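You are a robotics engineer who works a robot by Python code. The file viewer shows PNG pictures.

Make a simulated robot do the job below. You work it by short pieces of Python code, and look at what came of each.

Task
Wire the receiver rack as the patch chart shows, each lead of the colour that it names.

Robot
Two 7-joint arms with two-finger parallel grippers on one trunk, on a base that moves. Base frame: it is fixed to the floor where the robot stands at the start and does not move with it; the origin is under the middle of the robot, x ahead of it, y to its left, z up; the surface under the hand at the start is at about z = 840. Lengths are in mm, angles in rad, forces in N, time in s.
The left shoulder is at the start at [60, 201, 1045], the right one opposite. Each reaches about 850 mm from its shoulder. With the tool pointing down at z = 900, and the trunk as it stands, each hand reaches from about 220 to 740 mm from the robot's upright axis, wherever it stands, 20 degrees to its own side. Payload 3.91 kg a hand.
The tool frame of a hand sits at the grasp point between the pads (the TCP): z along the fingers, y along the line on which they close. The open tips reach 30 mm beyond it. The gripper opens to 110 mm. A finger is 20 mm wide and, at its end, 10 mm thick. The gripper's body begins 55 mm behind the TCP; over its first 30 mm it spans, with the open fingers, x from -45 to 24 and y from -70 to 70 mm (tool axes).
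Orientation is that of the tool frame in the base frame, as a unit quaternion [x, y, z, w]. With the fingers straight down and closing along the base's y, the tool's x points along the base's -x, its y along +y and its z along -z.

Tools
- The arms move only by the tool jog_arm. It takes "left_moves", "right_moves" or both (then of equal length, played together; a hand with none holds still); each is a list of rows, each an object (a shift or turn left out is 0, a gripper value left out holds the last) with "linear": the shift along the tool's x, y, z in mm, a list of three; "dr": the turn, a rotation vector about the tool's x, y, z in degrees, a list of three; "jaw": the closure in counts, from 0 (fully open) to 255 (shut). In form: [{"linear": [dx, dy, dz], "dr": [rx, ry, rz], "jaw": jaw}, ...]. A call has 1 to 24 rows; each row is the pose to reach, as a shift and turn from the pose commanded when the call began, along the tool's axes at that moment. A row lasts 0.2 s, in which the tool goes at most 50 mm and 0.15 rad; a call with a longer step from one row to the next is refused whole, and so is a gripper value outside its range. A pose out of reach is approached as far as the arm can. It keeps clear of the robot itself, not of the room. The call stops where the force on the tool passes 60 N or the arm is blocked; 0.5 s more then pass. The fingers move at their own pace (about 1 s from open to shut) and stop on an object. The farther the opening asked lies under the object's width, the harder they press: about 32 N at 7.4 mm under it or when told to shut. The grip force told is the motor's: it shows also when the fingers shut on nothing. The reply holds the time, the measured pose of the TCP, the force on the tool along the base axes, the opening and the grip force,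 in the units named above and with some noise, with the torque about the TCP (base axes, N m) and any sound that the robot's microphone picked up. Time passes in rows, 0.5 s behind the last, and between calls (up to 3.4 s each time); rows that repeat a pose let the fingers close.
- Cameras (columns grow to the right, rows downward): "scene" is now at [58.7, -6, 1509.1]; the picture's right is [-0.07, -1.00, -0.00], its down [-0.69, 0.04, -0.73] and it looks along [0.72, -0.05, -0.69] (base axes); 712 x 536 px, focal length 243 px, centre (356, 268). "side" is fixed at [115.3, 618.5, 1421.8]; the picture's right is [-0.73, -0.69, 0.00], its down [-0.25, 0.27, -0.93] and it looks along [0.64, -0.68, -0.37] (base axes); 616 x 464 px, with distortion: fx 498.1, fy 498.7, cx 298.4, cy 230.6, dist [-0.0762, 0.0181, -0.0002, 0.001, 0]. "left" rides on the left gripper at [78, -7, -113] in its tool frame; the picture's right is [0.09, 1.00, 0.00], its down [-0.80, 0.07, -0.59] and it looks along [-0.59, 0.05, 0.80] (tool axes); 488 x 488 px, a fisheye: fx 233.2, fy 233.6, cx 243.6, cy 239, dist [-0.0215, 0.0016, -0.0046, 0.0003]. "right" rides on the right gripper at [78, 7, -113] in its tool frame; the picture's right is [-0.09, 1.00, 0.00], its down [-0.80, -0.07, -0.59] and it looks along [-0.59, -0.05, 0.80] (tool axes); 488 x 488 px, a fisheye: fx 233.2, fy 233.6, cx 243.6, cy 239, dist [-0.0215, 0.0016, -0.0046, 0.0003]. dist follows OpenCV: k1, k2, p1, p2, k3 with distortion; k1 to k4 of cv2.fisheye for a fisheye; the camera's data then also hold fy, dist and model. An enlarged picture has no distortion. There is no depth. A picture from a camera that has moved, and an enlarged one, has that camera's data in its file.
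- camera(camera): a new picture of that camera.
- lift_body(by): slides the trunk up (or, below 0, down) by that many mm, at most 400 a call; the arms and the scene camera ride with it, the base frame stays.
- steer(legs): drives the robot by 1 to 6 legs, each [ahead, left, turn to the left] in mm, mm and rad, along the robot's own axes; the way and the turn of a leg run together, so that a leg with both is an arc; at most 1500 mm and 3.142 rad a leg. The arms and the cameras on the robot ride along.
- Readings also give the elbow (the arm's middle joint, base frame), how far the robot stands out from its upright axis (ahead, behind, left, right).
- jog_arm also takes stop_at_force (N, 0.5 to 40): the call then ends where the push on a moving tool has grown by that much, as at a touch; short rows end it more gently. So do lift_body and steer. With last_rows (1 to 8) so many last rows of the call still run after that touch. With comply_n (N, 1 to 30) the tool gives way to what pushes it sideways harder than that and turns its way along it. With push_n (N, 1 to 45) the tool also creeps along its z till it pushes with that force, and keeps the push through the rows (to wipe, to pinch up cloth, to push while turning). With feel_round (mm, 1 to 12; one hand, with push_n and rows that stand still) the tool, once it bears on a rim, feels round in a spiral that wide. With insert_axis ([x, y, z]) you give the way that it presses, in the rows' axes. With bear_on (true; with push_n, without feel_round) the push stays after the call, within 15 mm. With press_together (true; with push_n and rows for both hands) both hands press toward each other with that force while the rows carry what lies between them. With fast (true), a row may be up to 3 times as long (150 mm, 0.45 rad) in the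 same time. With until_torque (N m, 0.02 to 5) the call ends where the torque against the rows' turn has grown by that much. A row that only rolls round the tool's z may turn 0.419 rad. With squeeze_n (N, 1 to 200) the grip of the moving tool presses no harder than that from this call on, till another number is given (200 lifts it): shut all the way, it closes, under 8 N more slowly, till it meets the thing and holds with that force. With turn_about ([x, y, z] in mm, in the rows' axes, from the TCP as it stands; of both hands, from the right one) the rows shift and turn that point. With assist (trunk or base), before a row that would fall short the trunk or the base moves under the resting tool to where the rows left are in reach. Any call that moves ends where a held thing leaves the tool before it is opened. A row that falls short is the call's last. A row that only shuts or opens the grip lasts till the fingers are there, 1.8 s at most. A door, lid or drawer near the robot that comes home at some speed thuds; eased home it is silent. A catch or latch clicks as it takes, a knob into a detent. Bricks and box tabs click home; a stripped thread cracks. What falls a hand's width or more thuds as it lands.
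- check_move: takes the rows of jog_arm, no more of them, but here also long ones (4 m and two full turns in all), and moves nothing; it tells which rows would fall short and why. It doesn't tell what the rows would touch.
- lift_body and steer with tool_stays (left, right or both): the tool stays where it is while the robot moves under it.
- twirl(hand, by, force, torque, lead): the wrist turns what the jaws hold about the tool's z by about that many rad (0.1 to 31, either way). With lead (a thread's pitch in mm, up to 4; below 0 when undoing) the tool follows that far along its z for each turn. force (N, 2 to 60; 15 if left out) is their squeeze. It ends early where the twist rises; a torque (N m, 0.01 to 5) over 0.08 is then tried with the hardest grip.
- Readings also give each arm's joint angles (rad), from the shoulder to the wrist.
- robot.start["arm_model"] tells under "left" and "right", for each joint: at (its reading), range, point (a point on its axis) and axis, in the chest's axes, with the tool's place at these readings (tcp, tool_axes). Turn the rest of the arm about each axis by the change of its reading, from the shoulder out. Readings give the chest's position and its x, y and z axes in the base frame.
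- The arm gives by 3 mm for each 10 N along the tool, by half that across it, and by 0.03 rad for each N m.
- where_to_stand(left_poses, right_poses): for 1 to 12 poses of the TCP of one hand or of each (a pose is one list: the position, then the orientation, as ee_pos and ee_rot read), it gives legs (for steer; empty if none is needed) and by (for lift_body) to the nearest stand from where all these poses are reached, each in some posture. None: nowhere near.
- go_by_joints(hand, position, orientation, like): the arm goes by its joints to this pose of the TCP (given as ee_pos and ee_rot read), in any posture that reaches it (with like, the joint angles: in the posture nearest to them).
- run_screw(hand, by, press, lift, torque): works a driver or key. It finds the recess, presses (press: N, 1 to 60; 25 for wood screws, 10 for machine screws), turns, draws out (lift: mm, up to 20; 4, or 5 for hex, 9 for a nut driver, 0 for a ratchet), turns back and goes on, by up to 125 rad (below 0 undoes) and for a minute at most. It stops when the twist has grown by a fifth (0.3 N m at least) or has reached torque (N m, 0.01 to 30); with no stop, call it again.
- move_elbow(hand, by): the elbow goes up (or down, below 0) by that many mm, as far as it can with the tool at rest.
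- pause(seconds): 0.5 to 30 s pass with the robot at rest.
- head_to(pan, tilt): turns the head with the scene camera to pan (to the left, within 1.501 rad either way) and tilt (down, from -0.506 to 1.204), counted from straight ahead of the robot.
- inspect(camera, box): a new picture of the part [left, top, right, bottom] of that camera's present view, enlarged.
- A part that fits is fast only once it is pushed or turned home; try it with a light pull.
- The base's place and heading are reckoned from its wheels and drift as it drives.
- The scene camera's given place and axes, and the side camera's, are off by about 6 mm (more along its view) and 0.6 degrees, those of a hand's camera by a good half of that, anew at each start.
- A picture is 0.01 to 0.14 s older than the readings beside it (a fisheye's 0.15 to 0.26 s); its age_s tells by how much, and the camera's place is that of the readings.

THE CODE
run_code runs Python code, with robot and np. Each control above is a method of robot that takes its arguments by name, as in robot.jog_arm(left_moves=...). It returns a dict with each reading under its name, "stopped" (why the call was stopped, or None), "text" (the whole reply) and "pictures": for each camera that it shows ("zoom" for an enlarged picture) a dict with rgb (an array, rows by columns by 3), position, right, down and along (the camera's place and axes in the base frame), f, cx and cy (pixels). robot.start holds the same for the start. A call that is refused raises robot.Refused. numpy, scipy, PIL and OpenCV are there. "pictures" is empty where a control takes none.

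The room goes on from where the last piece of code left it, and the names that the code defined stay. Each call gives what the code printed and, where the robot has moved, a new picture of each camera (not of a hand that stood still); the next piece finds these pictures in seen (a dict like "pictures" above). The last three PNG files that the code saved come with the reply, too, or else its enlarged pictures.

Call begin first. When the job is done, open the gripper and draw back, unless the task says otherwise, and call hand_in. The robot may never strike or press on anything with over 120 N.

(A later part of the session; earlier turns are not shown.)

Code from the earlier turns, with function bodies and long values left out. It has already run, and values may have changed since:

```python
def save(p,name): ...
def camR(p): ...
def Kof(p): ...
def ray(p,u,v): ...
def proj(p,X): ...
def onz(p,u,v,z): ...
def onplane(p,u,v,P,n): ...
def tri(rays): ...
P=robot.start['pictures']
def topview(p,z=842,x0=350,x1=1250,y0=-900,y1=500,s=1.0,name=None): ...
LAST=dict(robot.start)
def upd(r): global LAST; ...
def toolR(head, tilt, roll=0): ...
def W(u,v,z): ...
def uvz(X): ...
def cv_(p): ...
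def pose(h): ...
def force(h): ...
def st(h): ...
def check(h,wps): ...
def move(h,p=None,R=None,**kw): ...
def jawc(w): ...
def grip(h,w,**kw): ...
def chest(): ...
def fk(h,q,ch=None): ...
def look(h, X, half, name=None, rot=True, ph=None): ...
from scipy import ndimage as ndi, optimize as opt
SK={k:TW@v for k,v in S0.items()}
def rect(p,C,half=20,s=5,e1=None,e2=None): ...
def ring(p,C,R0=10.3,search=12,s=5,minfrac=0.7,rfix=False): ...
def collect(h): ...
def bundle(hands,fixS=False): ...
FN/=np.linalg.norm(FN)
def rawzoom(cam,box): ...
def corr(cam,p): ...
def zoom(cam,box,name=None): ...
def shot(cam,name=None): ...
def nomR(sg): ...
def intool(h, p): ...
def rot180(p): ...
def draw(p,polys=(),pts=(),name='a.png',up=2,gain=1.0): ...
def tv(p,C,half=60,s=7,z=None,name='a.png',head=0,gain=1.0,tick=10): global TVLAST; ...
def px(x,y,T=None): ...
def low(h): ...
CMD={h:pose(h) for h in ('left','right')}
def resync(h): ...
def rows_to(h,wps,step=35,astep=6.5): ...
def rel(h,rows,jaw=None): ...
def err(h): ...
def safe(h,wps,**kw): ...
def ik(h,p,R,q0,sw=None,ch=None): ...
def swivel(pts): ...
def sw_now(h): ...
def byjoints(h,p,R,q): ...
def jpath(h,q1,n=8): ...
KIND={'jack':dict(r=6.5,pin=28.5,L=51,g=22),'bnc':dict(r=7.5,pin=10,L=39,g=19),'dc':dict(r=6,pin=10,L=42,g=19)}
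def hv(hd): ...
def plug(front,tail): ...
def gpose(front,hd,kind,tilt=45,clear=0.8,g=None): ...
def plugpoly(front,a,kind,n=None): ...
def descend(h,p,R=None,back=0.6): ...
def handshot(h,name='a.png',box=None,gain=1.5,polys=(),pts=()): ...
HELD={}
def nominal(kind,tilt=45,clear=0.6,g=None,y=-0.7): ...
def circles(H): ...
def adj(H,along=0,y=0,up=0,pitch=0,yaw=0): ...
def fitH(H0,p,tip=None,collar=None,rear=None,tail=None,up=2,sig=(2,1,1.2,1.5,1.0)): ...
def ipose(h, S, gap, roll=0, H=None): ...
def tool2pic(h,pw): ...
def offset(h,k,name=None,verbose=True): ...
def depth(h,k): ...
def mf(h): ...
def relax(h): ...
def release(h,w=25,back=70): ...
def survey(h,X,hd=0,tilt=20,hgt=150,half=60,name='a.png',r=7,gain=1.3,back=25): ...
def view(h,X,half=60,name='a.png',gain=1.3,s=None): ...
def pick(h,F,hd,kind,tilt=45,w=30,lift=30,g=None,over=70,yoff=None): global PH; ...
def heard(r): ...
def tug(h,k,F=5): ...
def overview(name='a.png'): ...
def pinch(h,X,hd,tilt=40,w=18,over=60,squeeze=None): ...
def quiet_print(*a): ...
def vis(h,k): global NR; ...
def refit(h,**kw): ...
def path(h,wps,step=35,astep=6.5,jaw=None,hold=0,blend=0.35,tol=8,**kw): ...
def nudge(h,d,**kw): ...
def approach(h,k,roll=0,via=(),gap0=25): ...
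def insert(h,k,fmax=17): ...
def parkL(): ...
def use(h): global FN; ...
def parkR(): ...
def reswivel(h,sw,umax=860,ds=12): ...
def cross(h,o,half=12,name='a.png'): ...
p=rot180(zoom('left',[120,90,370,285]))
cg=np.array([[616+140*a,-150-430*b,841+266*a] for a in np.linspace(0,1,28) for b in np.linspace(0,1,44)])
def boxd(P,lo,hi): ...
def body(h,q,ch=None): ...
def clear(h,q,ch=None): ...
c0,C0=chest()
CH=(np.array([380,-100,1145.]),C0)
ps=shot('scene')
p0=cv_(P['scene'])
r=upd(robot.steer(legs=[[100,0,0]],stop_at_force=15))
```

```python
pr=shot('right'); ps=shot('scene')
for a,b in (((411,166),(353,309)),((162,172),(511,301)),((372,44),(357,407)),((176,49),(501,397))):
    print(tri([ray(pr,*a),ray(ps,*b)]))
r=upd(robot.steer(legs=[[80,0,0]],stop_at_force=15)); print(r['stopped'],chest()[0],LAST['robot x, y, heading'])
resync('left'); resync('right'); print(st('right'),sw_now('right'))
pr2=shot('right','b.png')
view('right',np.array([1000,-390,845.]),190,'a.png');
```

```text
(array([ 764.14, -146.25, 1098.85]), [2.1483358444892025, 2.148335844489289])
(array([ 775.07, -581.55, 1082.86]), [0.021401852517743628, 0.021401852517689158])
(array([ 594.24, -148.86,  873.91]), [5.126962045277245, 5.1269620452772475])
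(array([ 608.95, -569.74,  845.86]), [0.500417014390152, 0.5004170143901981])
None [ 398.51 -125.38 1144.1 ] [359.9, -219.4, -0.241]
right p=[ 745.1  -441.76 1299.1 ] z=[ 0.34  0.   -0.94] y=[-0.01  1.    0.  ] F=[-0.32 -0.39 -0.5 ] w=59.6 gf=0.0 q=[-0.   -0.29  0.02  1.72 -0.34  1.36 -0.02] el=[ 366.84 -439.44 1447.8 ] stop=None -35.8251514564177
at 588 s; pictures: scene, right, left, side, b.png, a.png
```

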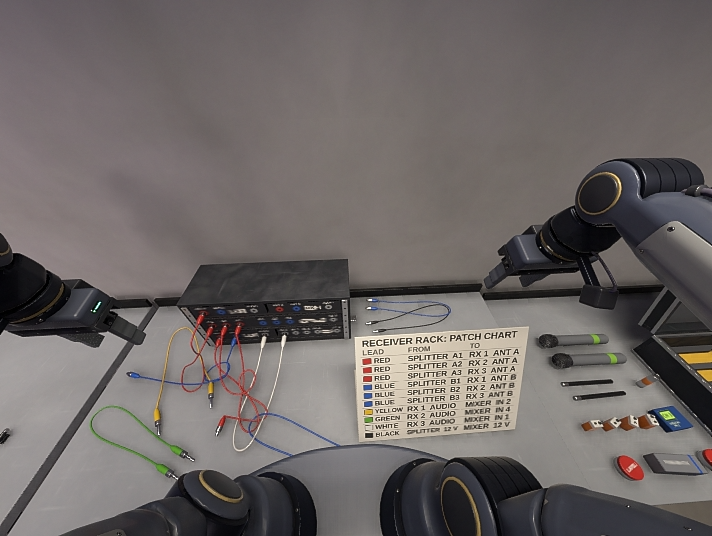

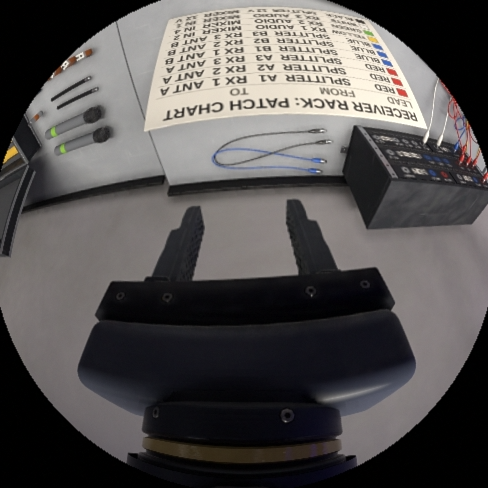

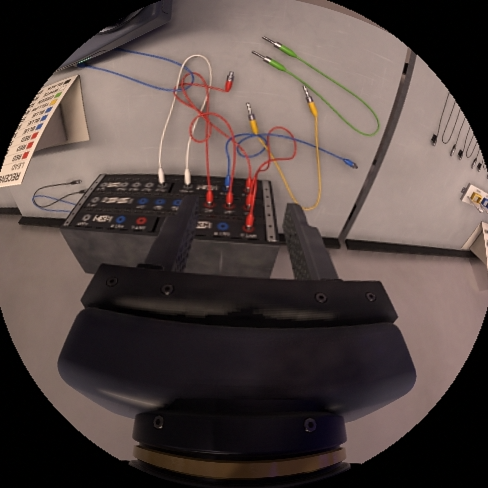

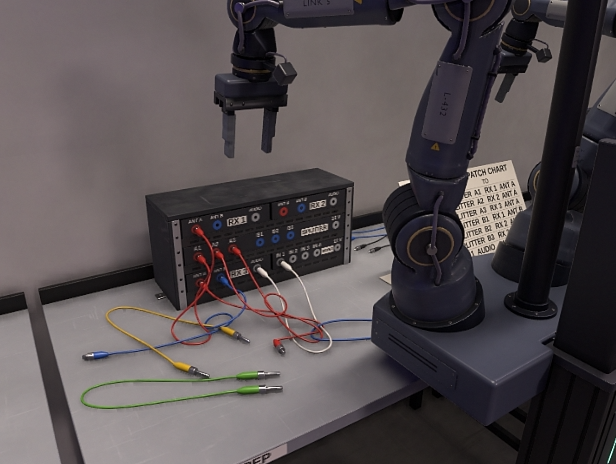

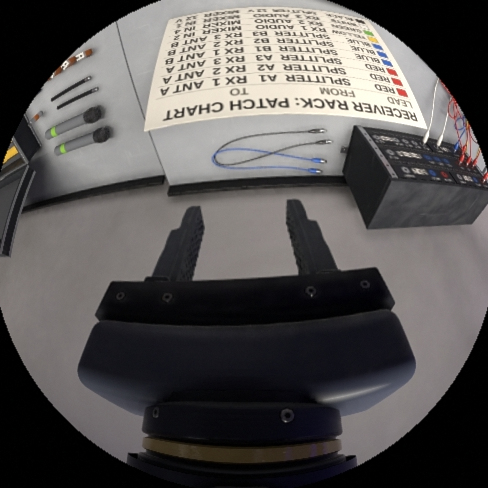

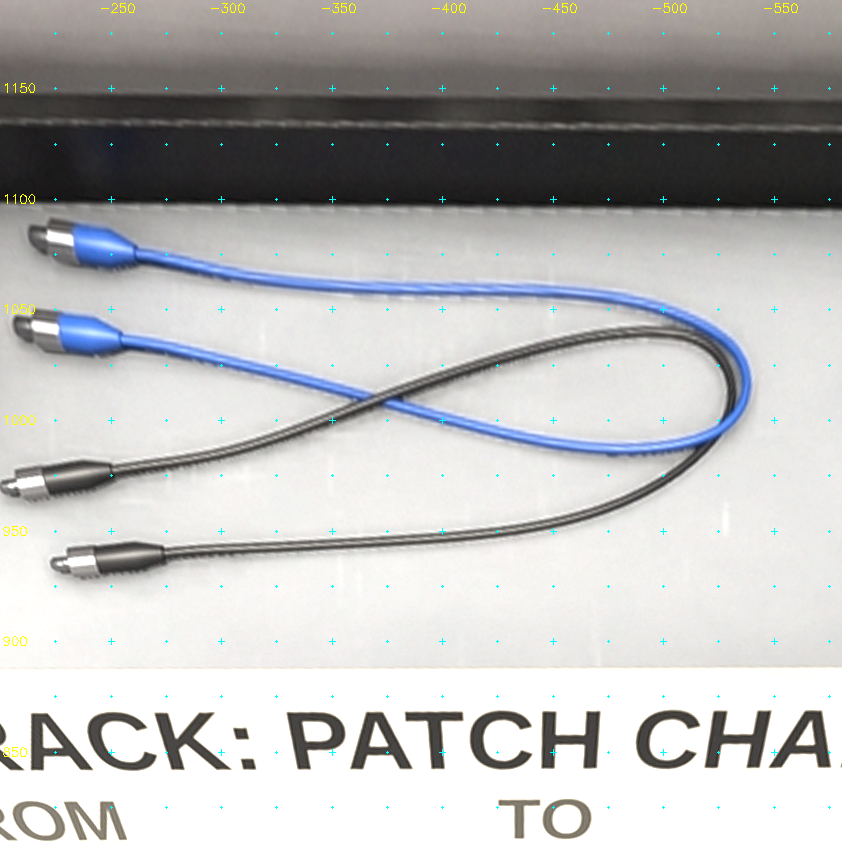

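```python
def clr(h,q):
    S=body(h,q); P_=S[:,:3]
    return (np.linalg.norm(P_[:,None]-cg[None],axis=2).min(1)-S[:,3]).min(),(boxd(P_,[910,-153,840],[1100,337,1078])-S[:,3]).min()
def careful(h,wps,seg=45,aseg=12,lim=15,swlim=None,step=12,**kw):
    c=check(h,wps)
    if 'every row' not in c: print('NOT MOVED',c); return False
    for p,R in rows_to(h,wps,seg,aseg):
        q,e=ik(h,p,R,LAST[h+'_joint angles'],sw_now(h)); c=clr(h,q)
        if swlim is not None and sw_now(h)<swlim and c[0]<70:
            upd(robot.move_elbow(hand=h,by=40)); q,e=ik(h,p,R,LAST[h+'_joint angles'],sw_now(h)); c=clr(h,q)
        if min(c)<lim: print('too close next',p,c,round(sw_now(h))); return False
        r=move(h,p,R,step=step,astep=4,**kw)
        if r['stopped']: return False
    print(st(h),round(sw_now(h)),clear(h,LAST[h+'_joint angles'])); return True
use('right')
careful('right',[([900,-360,1260],toolR(30,15))],seg=80,step=25,jaw=jawc(60))
reswivel('right',0,umax=1000)
careful('right',[([945,-260,1150],toolR(90,15)),([955,-225,1000],toolR(93,20))],swlim=-10,step=20)
upd(robot.pause(seconds=0.5)); view('right',np.array([955,-245,846.]),60,'a.png');
```

```text
right p=[ 899.69 -359.61 1260.  ] z=[ 0.22  0.13 -0.97] y=[-0.5   0.87  0.  ] F=[-0.7   0.75 -0.4 ] w=59.6 gf=0.0 q=[-0.07  0.25  0.07  1.36 -0.26  1.34 -0.39] el=[ 541.76 -433.64 1452.8 ] stop=None -27 chart 218(6) rack 282(5)
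-15 [-0.53  0.28 -0.54  1.35 -0.07  1.32 -0.53] 0.0 dev 4.5
-4 [-0.79  0.36 -0.94  1.35  0.1   1.32 -0.65] 0.0 dev 3.9
0 [-0.85  0.4  -1.06  1.35  0.17  1.33 -0.7 ] 0.0 dev 2.4
right p=[ 900.3  -358.74 1258.6 ] z=[ 0.22  0.13 -0.97] y=[-0.5   0.86  0.  ] F=[-0.32  0.02  0.6 ] w=59.6 gf=0.0 q=[-0.83  0.37 -1.    1.35  0.13  1.32 -0.67] el=[ 546.2  -349.14 1469.9 ] stop=None -3
right p=[ 955.04 -226.82 1000.1 ] z=[-0.02  0.34 -0.94] y=[-1.   -0.05  0.  ] F=[ 0.17 -0.27 -1.1 ] w=59.6 gf=0.1 q=[-0.36  0.89 -0.47  1.39  0.43  0.99 -1.81] el=[ 703.63 -314.63 1375.  ] stop=None 0 chart 120(5) rack 49(5)
at 604 s; pictures: scene, right, side, a.png
```

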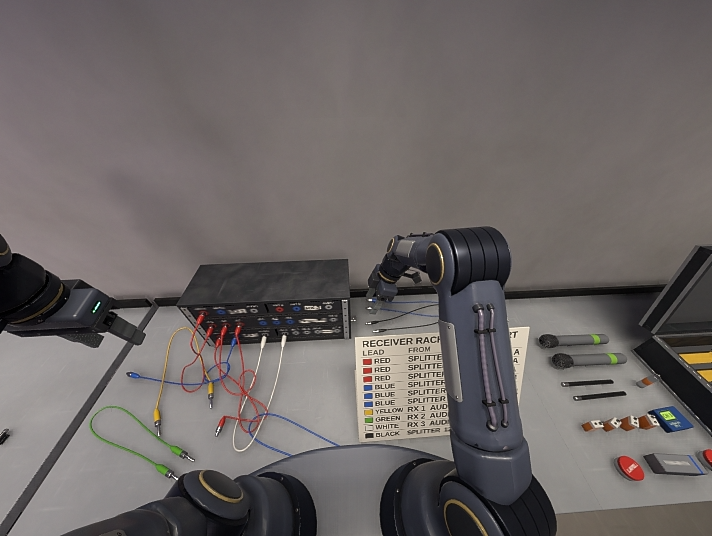

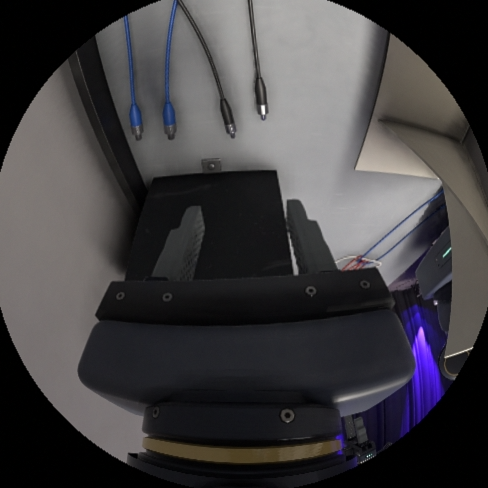

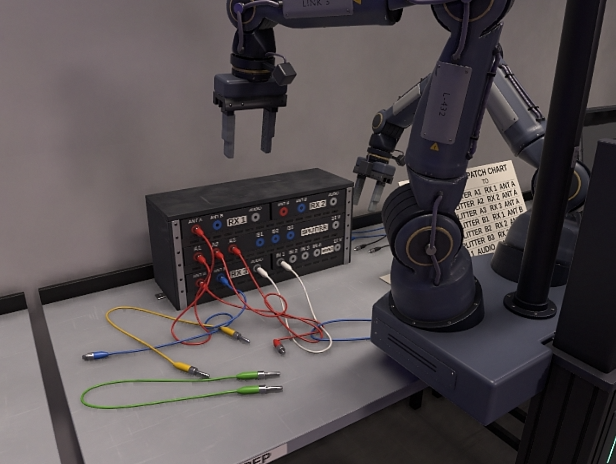

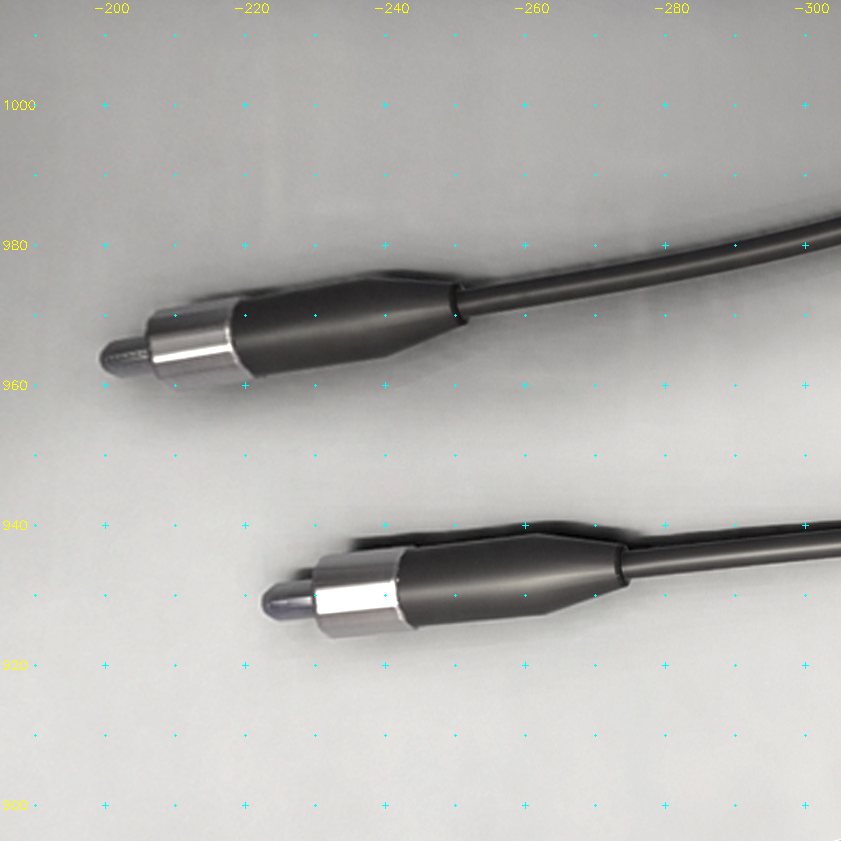

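```python
KIND['dc'].update(r=5.75,pin=9,L=43,cyl=31,rp=2.75,g=21,rt=2.8)
TK=TVLAST
F=px(327,597); hd=95.9
p,R=gpose(F,hd,'dc',45); q,e=ik('right',p,R,LAST['right_joint angles'],sw_now('right')); print(F,q,e,clear('right',q))
if careful('right',[(p+[0,0,100],R),(p+[0,0,40],R)],swlim=-8,step=20,jaw=jawc(26)):
    pick('right',F,hd,'dc',w=26,over=35); print(clear('right',LAST['right_joint angles']))
```

```text
[ 929.71 -231.71  846.  ] [ 0.03  1.16 -0.38  1.33  0.88  1.09 -2.46] 0.00047721526523726294 chart 55(2) rack 118(5)
right p=[ 932.8  -268.56  909.4 ] z=[-0.07  0.7  -0.71] y=[-0.99 -0.11 -0.01] F=[-0.22  0.05  0.4 ] w=25.4 gf=0.1 q=[ 0.1   1.03 -0.2   1.38  0.68  1.04 -2.33] el=[ 748.93 -414.21 1295.6 ] stop=None -10 chart 65(2) rack 119(5)
STOPPED stopped in row 9 (right hand): the force on the tool changed by as much as 
touch 838.8
width 10.2
right p=[ 934.08 -267.93  899.5 ] z=[-0.07  0.7  -0.71] y=[-1.   -0.1   0.01] F=[-0.05 -0.22 -0.7 ] w=10.2 gf=31.8 q=[ 0.11  1.05 -0.2   1.37  0.69  1.03 -2.33] el=[ 751.51 -413.77 1289.9 ] stop=None -10
chart 61(2) rack 117(5)
at 616 s; pictures: scene, right, side, a.png, b.png
```

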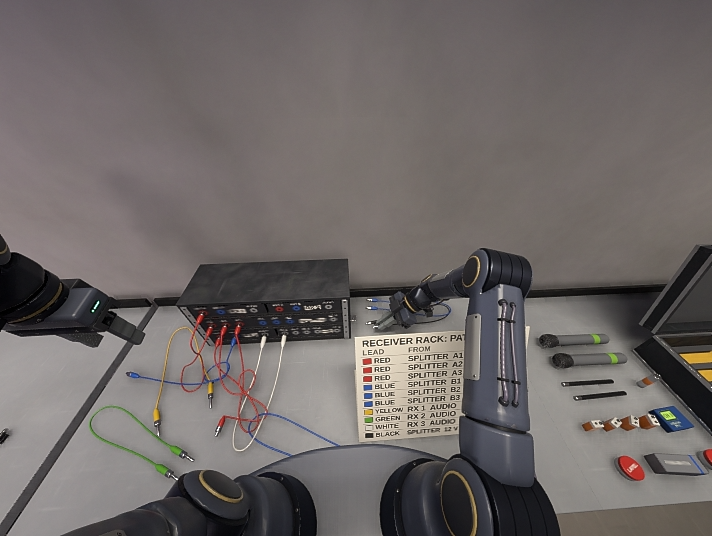

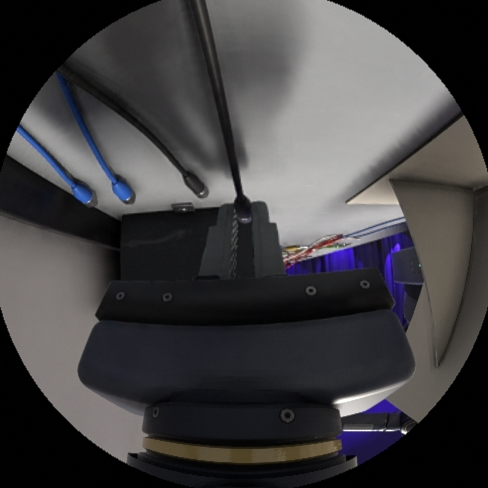

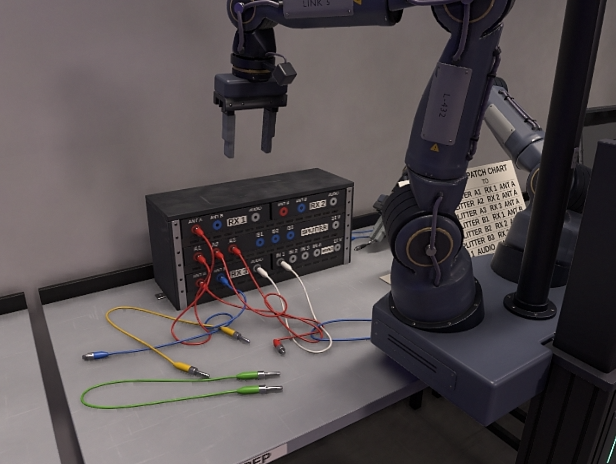

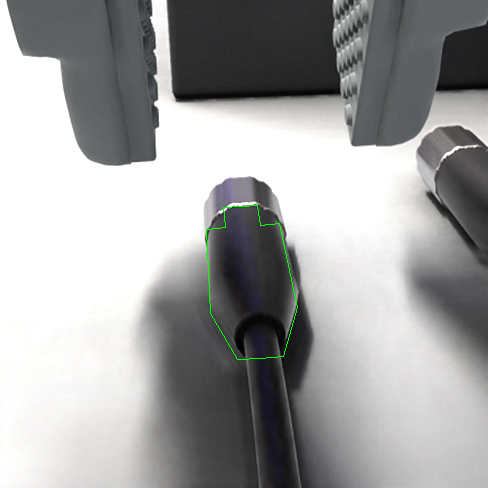

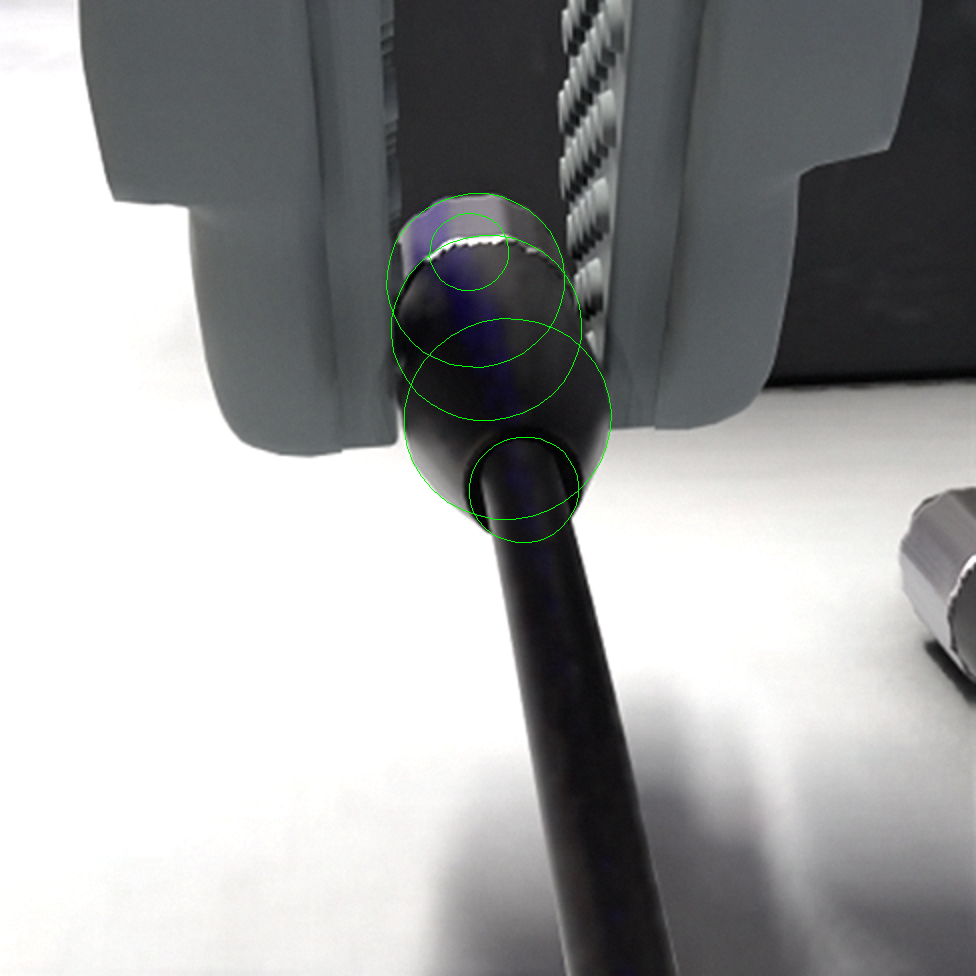

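```python
refit('right',collar=(478,194),rear=(485,237),tail=(526,485))
def plan(h,wps,sw,seg=45,aseg=12):
    q=np.array(LAST[h+'_joint angles'])
    for p,R in rows_to(h,wps,seg,aseg):
        q,e=ik(h,p,R,q,sw); print(p,q,round(e),clear(h,q))
WB=[([930,-262,1000],toolR(90,25)),([880,-235,1075],toolR(50,8)),([850,-110,1075],toolR(10,8)),([830,-50,1040],toolR(0,25,-12)),([815,-70,960],toolR(0,45,-25)),([825,-98,925],toolR(0,45,-25))]
plan('right',WB,0)
```

```text
adj along,y,up,pitch,yaw [ 0.08 -0.05  0.03 -0.47  0.1 ] res [-0.61  0.38  0.8  -0.51 -0.19  0.14]
[ 931.65 -264.99  931.87] [-0.09  0.98 -0.42  1.45  0.78  1.03 -2.3 ] 0 chart 81(2) rack 110(5)
[ 930.83 -263.49  965.93] [-0.19  0.88 -0.46  1.5   0.67  0.98 -2.14] 0 chart 101(2) rack 102(5)
[ 930. -262. 1000.] [-0.3   0.8  -0.5   1.52  0.54  0.96 -1.96] 0 chart 97(5) rack 94(5)
[ 917.5  -255.25 1018.75] [-0.4   0.73 -0.54  1.6   0.47  0.89 -1.7 ] 0 chart 79(6) rack 80(5)
[ 905.  -248.5 1037.5] [-0.52  0.67 -0.58  1.66  0.37  0.85 -1.41] 0 chart 67(6) rack 73(5)
[ 892.5  -241.75 1056.25] [-0.62  0.63 -0.62  1.69  0.24  0.85 -1.09] 0 chart 58(6) rack 71(5)
[ 880. -235. 1075.] [-0.72  0.6  -0.64  1.7   0.12  0.89 -0.77] 0 chart 57(6) rack 76(5)
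[ 872.5  -203.75 1075.  ] [-0.79  0.62 -0.61  1.72  0.08  0.87 -0.49] 0 chart 54(7) rack 66(5)
[ 865.  -172.5 1075. ] [-0.84  0.64 -0.57  1.71  0.03  0.85 -0.19] 0 chart 48(7) rack 59(5)
[ 857.5  -141.25 1075.  ] [-0.88  0.67 -0.52  1.69 -0.02  0.86  0.1 ] 0 chart 45(7) rack 57(5)
[ 850. -110. 1075.] [-0.92  0.71 -0.47  1.66 -0.06  0.88  0.39] 0 chart 48(7) rack 60(5)
[ 840.   -80.  1057.5] [-1.    0.77 -0.39  1.7  -0.35  0.79  0.81] 0 chart 48(6) rack 65(5)
[ 830.  -50. 1040.] [-1.06  0.87 -0.31  1.7  -0.65  0.82  1.23] 0 chart 47(6) rack 68(5)
[ 822.5  -60.  1000. ] [-1.09  0.97 -0.26  1.81 -1.04  0.79  1.62] 0 chart 40(6) rack 85(5)
[815. -70. 960.] [-1.1   1.12 -0.21  1.88 -1.38  0.88  1.98] 0 chart 37(6) rack 106(5)
[820.  -84.  942.5] [-1.07  1.15 -0.22  1.9  -1.46  0.86  2.06] 0 chart 29(6) rack 101(5)
[825. -98. 925.] [-1.03  1.19 -0.23  1.92 -1.54  0.84  2.14] 0 chart 28(6) rack 96(5)
at 616 s; pictures: none, as the robot has not moved
```

```python
WB=[([930,-262,1000],toolR(90,25)),([885,-235,1080],toolR(50,8)),([855,-110,1080],toolR(10,8)),([835,-35,1045],toolR(0,25,-15)),([820,-55,965],toolR(0,45,-28)),([828,-96,928],toolR(0,45,-28))]
ok=careful('right',WB,swlim=-10,stop_at_force=5); print(ok)
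PH=handshot('right','b.png',polys=circles(HELD['right']),gain=1.3)
def reloc(h,apply=True):
    ds=[]
    for box in ([70,120,240,290],[200,120,370,290],[300,140,450,290]):
        p2=zoom(h,box)
        for k in SK:
            c=proj(p2,SK[k])
            if not(20<c[0]<p2['rgb'].shape[1]-20 and 20<c[1]<p2['rgb'].shape[0]-20): continue
            o=ring(p2,SK[k],R0=10.5,search=14,minfrac=0.85)
            if o: d=o[0]-p2['position']; ds.append((k,p2['position'],d/np.linalg.norm(d)))
    def f(x): return np.concatenate([np.cross(SK[k]+x-o,d) for k,o,d in ds])
    if len(ds)<3: print('few rings',len(ds)); return
    s=opt.least_squares(f,np.zeros(3),loss='soft_l1'); print('shift',s.x,'n',[d[0] for d in ds],'rms',np.sqrt(np.mean(s.fun**2)).round(2))
    if apply:
        for k in SK: SK[k]=SK[k]+s.x
    return s.x
reloc('right',False)
```

```text
right p=[827.36 -95.47 929.2 ] z=[ 0.71 -0.33 -0.62] y=[ 0.    0.88 -0.47] F=[ 0.63 -0.05  0.  ] w=10.2 gf=32.5 q=[-1.51  1.47 -0.79  1.89 -0.74  0.34  1.62] el=[ 474.52  -22.47 1292.  ] stop=None 40 chart 31(6) rack 94(5)
True
shift [-1.59  4.82  0.19] n ['I3', 'I4', 'I3', 'I4'] rms 0.03
at 650 s; pictures: scene, right, side, b.png
```

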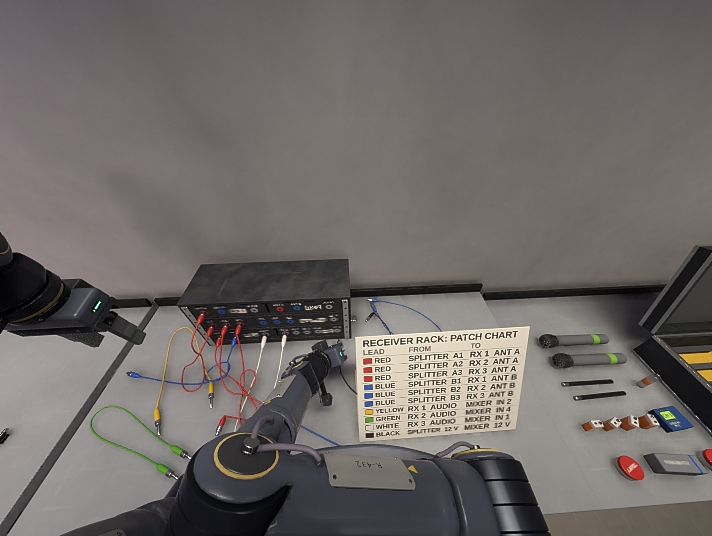

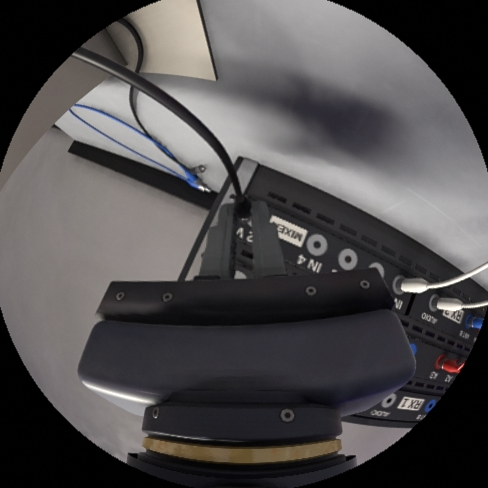

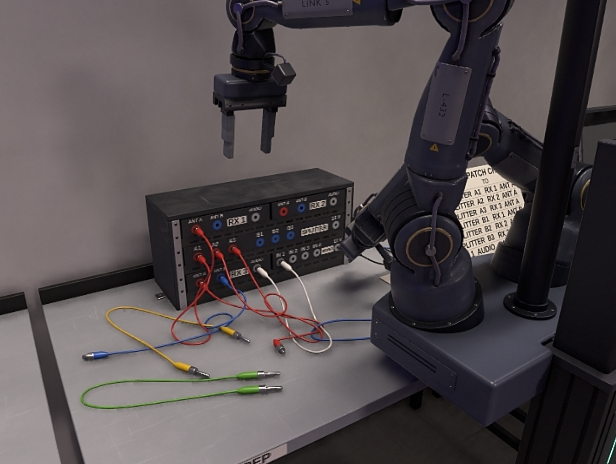

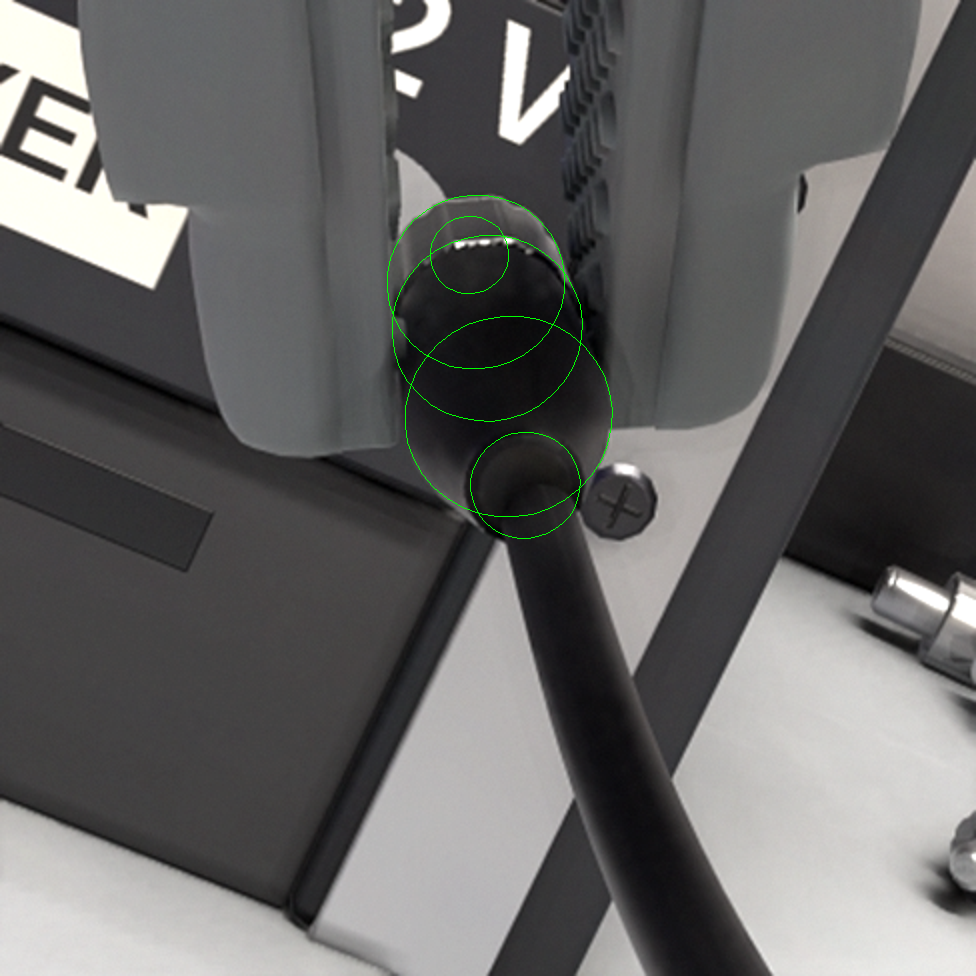

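```python
reloc('right')
def clrnow(h): return clear(h,LAST[h+'_joint angles'])
p,R=ipose('right',SK['M12'],25,-28); print(p,CMD['right'][0])
def approach(h,k,roll=0,via=(),gap0=25,pre=15):
    p,R=ipose(h,SK[k],gap0,roll)
    r=safe(h,list(via)+[(p-FN*pre,R),(p,R)],step=10,astep=3,hold=2)
    if r is None or r['stopped']: return False
    g,l=offset(h,k); nudge(h,l+FN*(g-10),step=5,hold=2)
    g,l=offset(h,k); nudge(h,0.7*l+FN*(g-2.5),step=3,hold=2)
    for i in range(3):
        g,l=offset(h,k,'a.png')
        if np.linalg.norm(l)<0.45: break
        nudge(h,0.6*l,hold=2)
    print(st(h),round(sw_now(h))); return True
approach('right','M12',roll=-28,pre=5); print(clrnow('right'))
```

```text
shift [-1.57  4.82  0.18] n ['I3', 'I4', 'I3', 'I4'] rms 0.03
[840.98 -91.75 915.93] [827.78 -95.81 928.42]
M12 gap 24.3 lat [2.22 1.26] frac 0.4 nb 1 [1.66 1.02] axis err deg [ 0.29 -0.13]
M12 gap 10.9 lat [ 0.55 -0.21] frac 0.25 nb 1 [ 0.45 -0.53] axis err deg [-0.09 -0.25]
M12 gap 2.6 lat [-0.38 -0.64] frac None nb 1 [-0.38 -0.64] axis err deg [-0.13 -0.19]
M12 gap 2.4 lat [-0.42  0.05] frac None nb 1 [-0.42  0.05] axis err deg [-0.12 -0.2 ]
right p=[863.87 -90.57 917.  ] z=[ 0.71 -0.34 -0.62] y=[ 0.01  0.88 -0.47] F=[-0.53  0.07 -0.5 ] w=10.2 gf=32.1 q=[-1.4   1.49 -0.77  1.77 -0.79  0.38  1.61] el=[ 516.48  -24.97 1279.4 ] stop=None 38
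chart 56(7) rack 58(5)
at 654 s; pictures: scene, right, side, a.png
```

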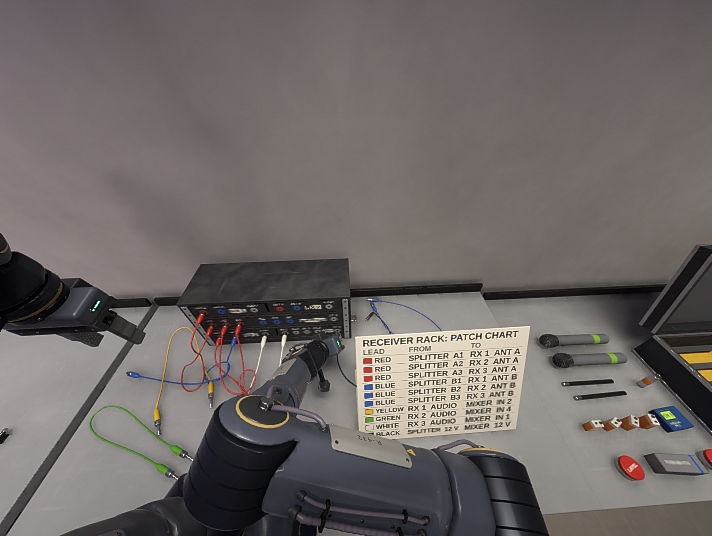

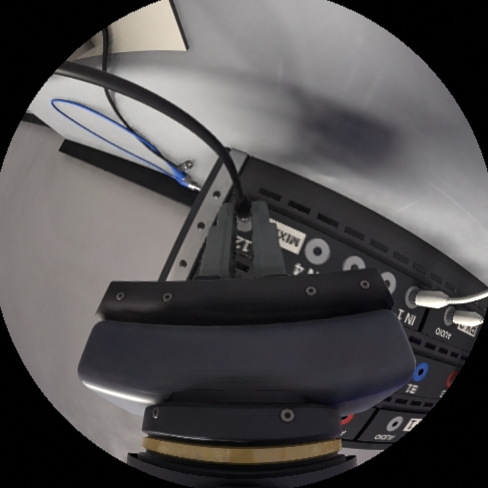

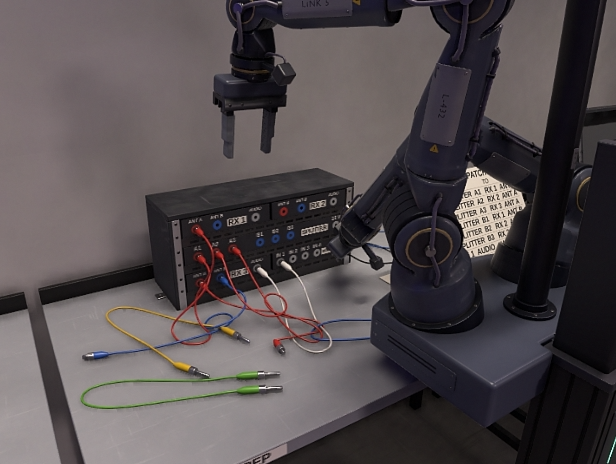

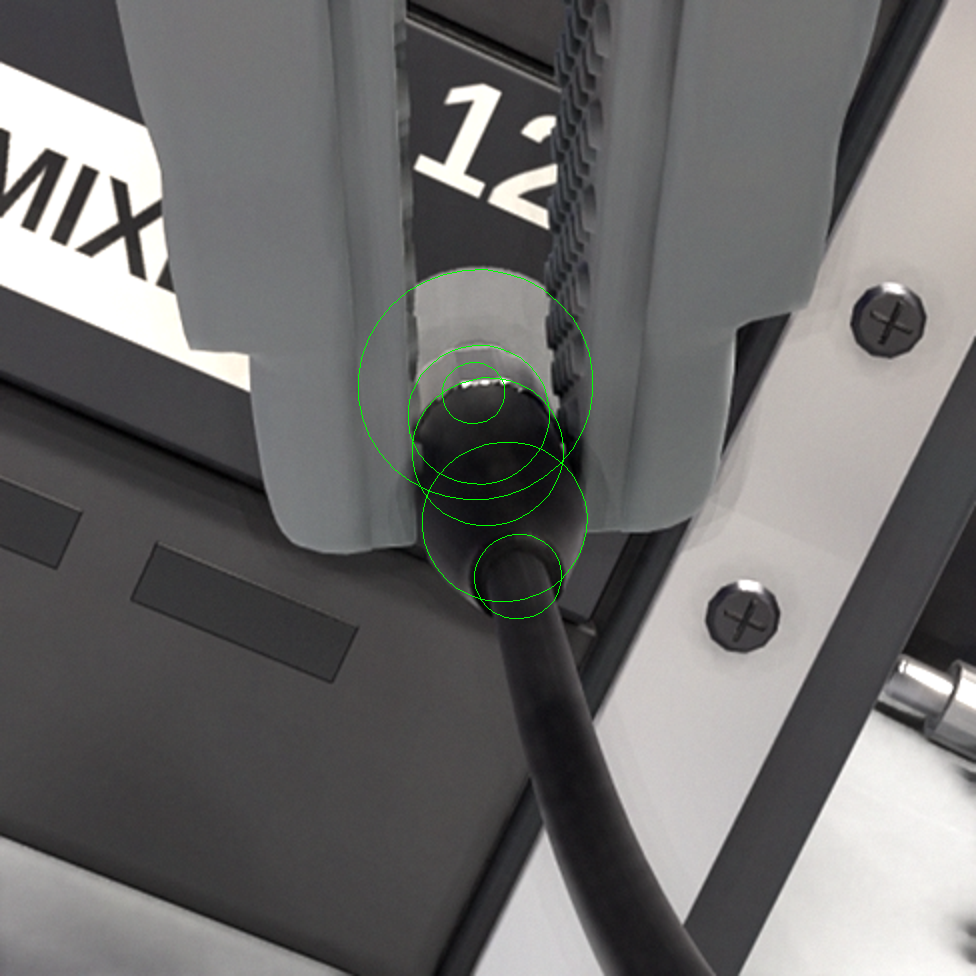

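```python
if insert('right','M12'): tug('right','M12')
print(NR); offset('right','M12','a.png');
```

```text
STOPPED stopped in row 12 (right hand): the force on the tool changed by as much as
entry 5.2 [-0.03  0.6  -1.81]
3.29 [-4.82  0.97  0.68]
6.08 [-9.68 -1.1  -1.06]
5.87 [-11.91  -1.     1.15]
>> heard: snap
9.29 [-8.98  0.17 -0.84]
10.82 [-10.23  -0.78  -0.69]
10.75 [-15.55  -1.     1.82]
11.47 [-17.52   0.07   2.06]
tug 11.28 -> 11.33 [ 3.08  0.67 -1.14]
2
M12 gap -9.9 lat [0.43 0.65] frac None nb 1 [0.43 0.65] axis err deg [ 0.18 -0.29]
at 671 s; pictures: scene, right, side, a.png
```

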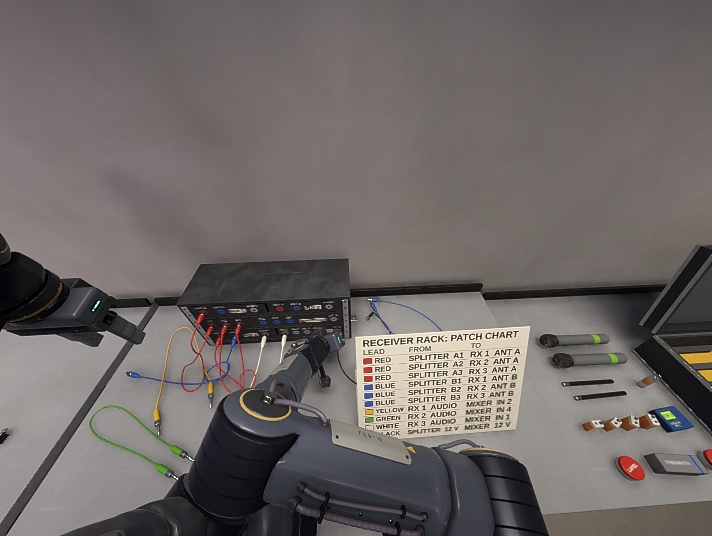

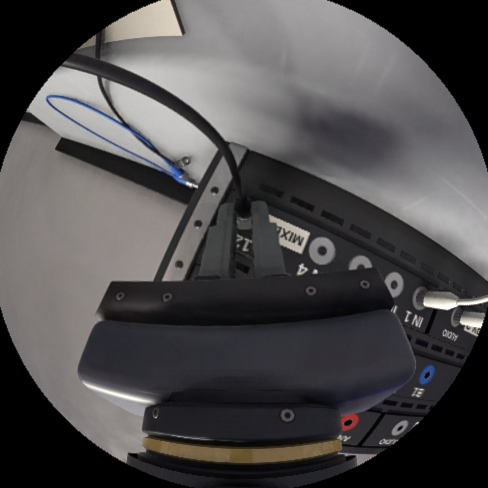

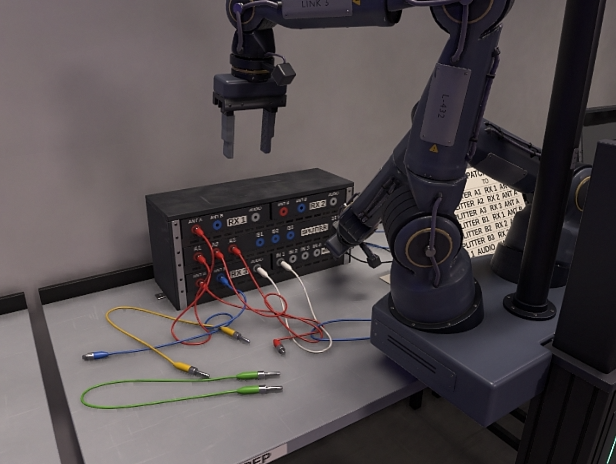

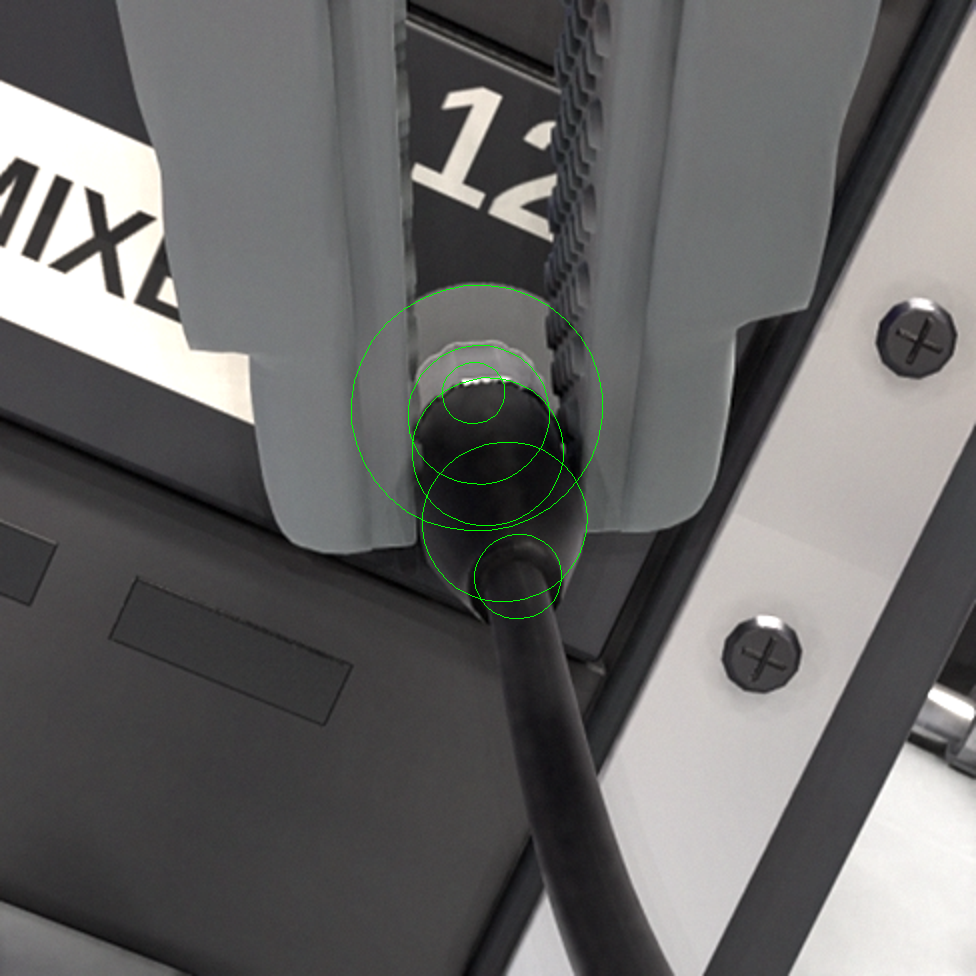

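```python
release('right',w=23,back=45); print(clrnow('right'))
ok=careful('right',[([835,-35,1045],toolR(0,25,-15))],step=15,jaw=jawc(50))
reloc('right',False)
ok=careful('right',[([850,-70,1150],toolR(0,8)),([900,-240,1180],toolR(50,8))],step=20)
reswivel('right',0,umax=1000)
upd(robot.pause(seconds=0.5)); view('right',np.array([930,-330,845.]),200,'a.png');
```

```text
chart 50(6) rack 77(5)
right p=[ 836.8   -35.49 1046.4 ] z=[ 0.43 -0.23 -0.87] y=[-0.    0.97 -0.26] F=[ 0.75 -0.12  0.4 ] w=50.4 gf=0.0 q=[-1.17  0.94 -0.44  1.6  -0.49  0.86  1.1 ] el=[ 563.07 -156.08 1416.3 ] stop=None 7 chart 67(6) rack 65(5)
shift [-0.03  2.17  1.8 ] n ['S12', 'B2', 'B3', 'I2', 'I3', 'I4', 'S12', '1AU', 'B1', 'B2', 'B3', 'I2'] rms 0.18
right p=[ 898.38 -240.16 1180.  ] z=[ 0.09  0.11 -0.99] y=[-0.76  0.64 -0.  ] F=[1.16 0.7  0.7 ] w=50.4 gf=0.2 q=[-0.4   0.45 -0.11  1.45 -0.22  1.24 -0.51] el=[ 596.72 -375.58 1445.7 ] stop=None -19 chart 146(6) rack 168(5)
-7 [-0.67  0.5  -0.52  1.44 -0.02  1.22 -0.67] 0.0 dev 3.8
0 [-0.79  0.54 -0.72  1.44  0.1   1.23 -0.75] 0.0 dev 2.4
right p=[ 899.5  -240.09 1179.9 ] z=[ 0.09  0.11 -0.99] y=[-0.76  0.64  0.  ] F=[-0.1   0.39  0.  ] w=50.4 gf=0.1 q=[-0.76  0.52 -0.65  1.44  0.06  1.22 -0.72] el=[ 583.18 -315.67 1456.  ] stop=None -3
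at 691 s; pictures: scene, right, side, a.png
```

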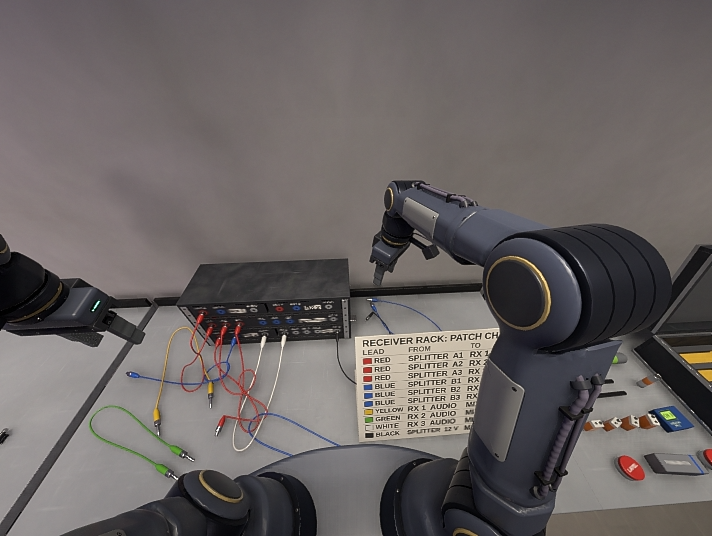

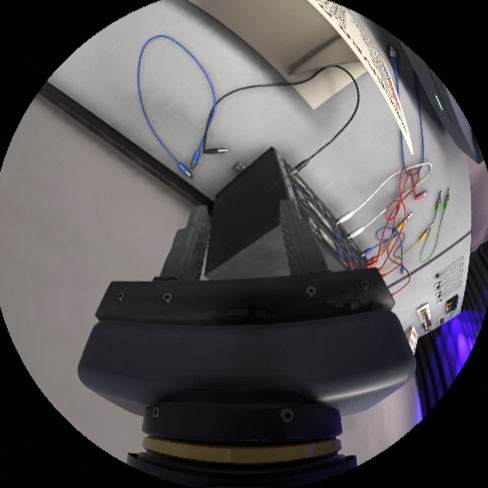

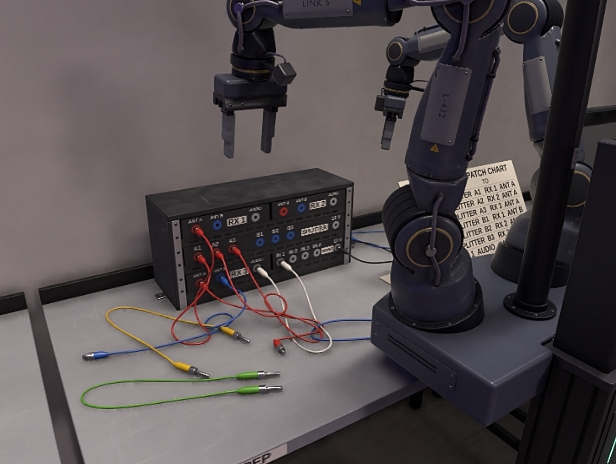

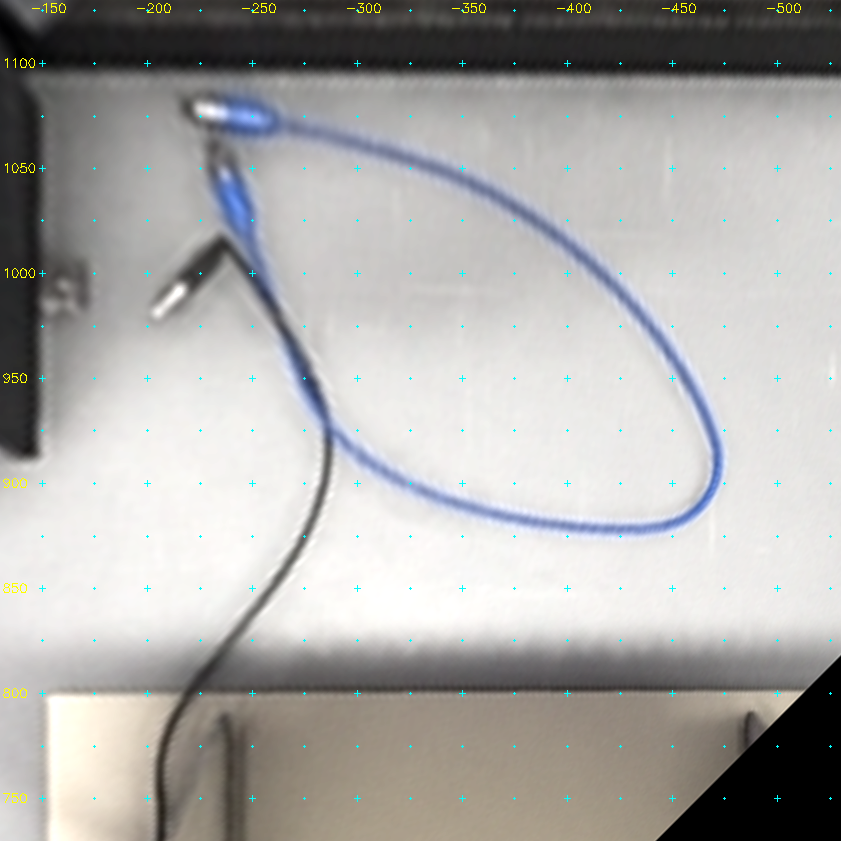

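```python
ok=careful('right',[([975,-235,1040],toolR(75,5))],step=20,swlim=-10,jaw=jawc(80))
upd(robot.pause(seconds=0.5)); view('right',np.array([975,-255,845.]),90,'a.png',gain=1.1);
```

```text
right p=[ 975.36 -233.49 1037.8 ] z=[ 0.02  0.08 -1.  ] y=[-0.97  0.26  0.  ] F=[-0.51 -0.85  0.1 ] w=79.3 gf=0.0 q=[-0.46  0.88 -0.47  1.26  0.1   1.07 -1.22] el=[ 690.29 -292.19 1382.8 ] stop=None 1 chart 137(6) rack 36(5)
at 695 s; pictures: scene, right, side, a.png
```

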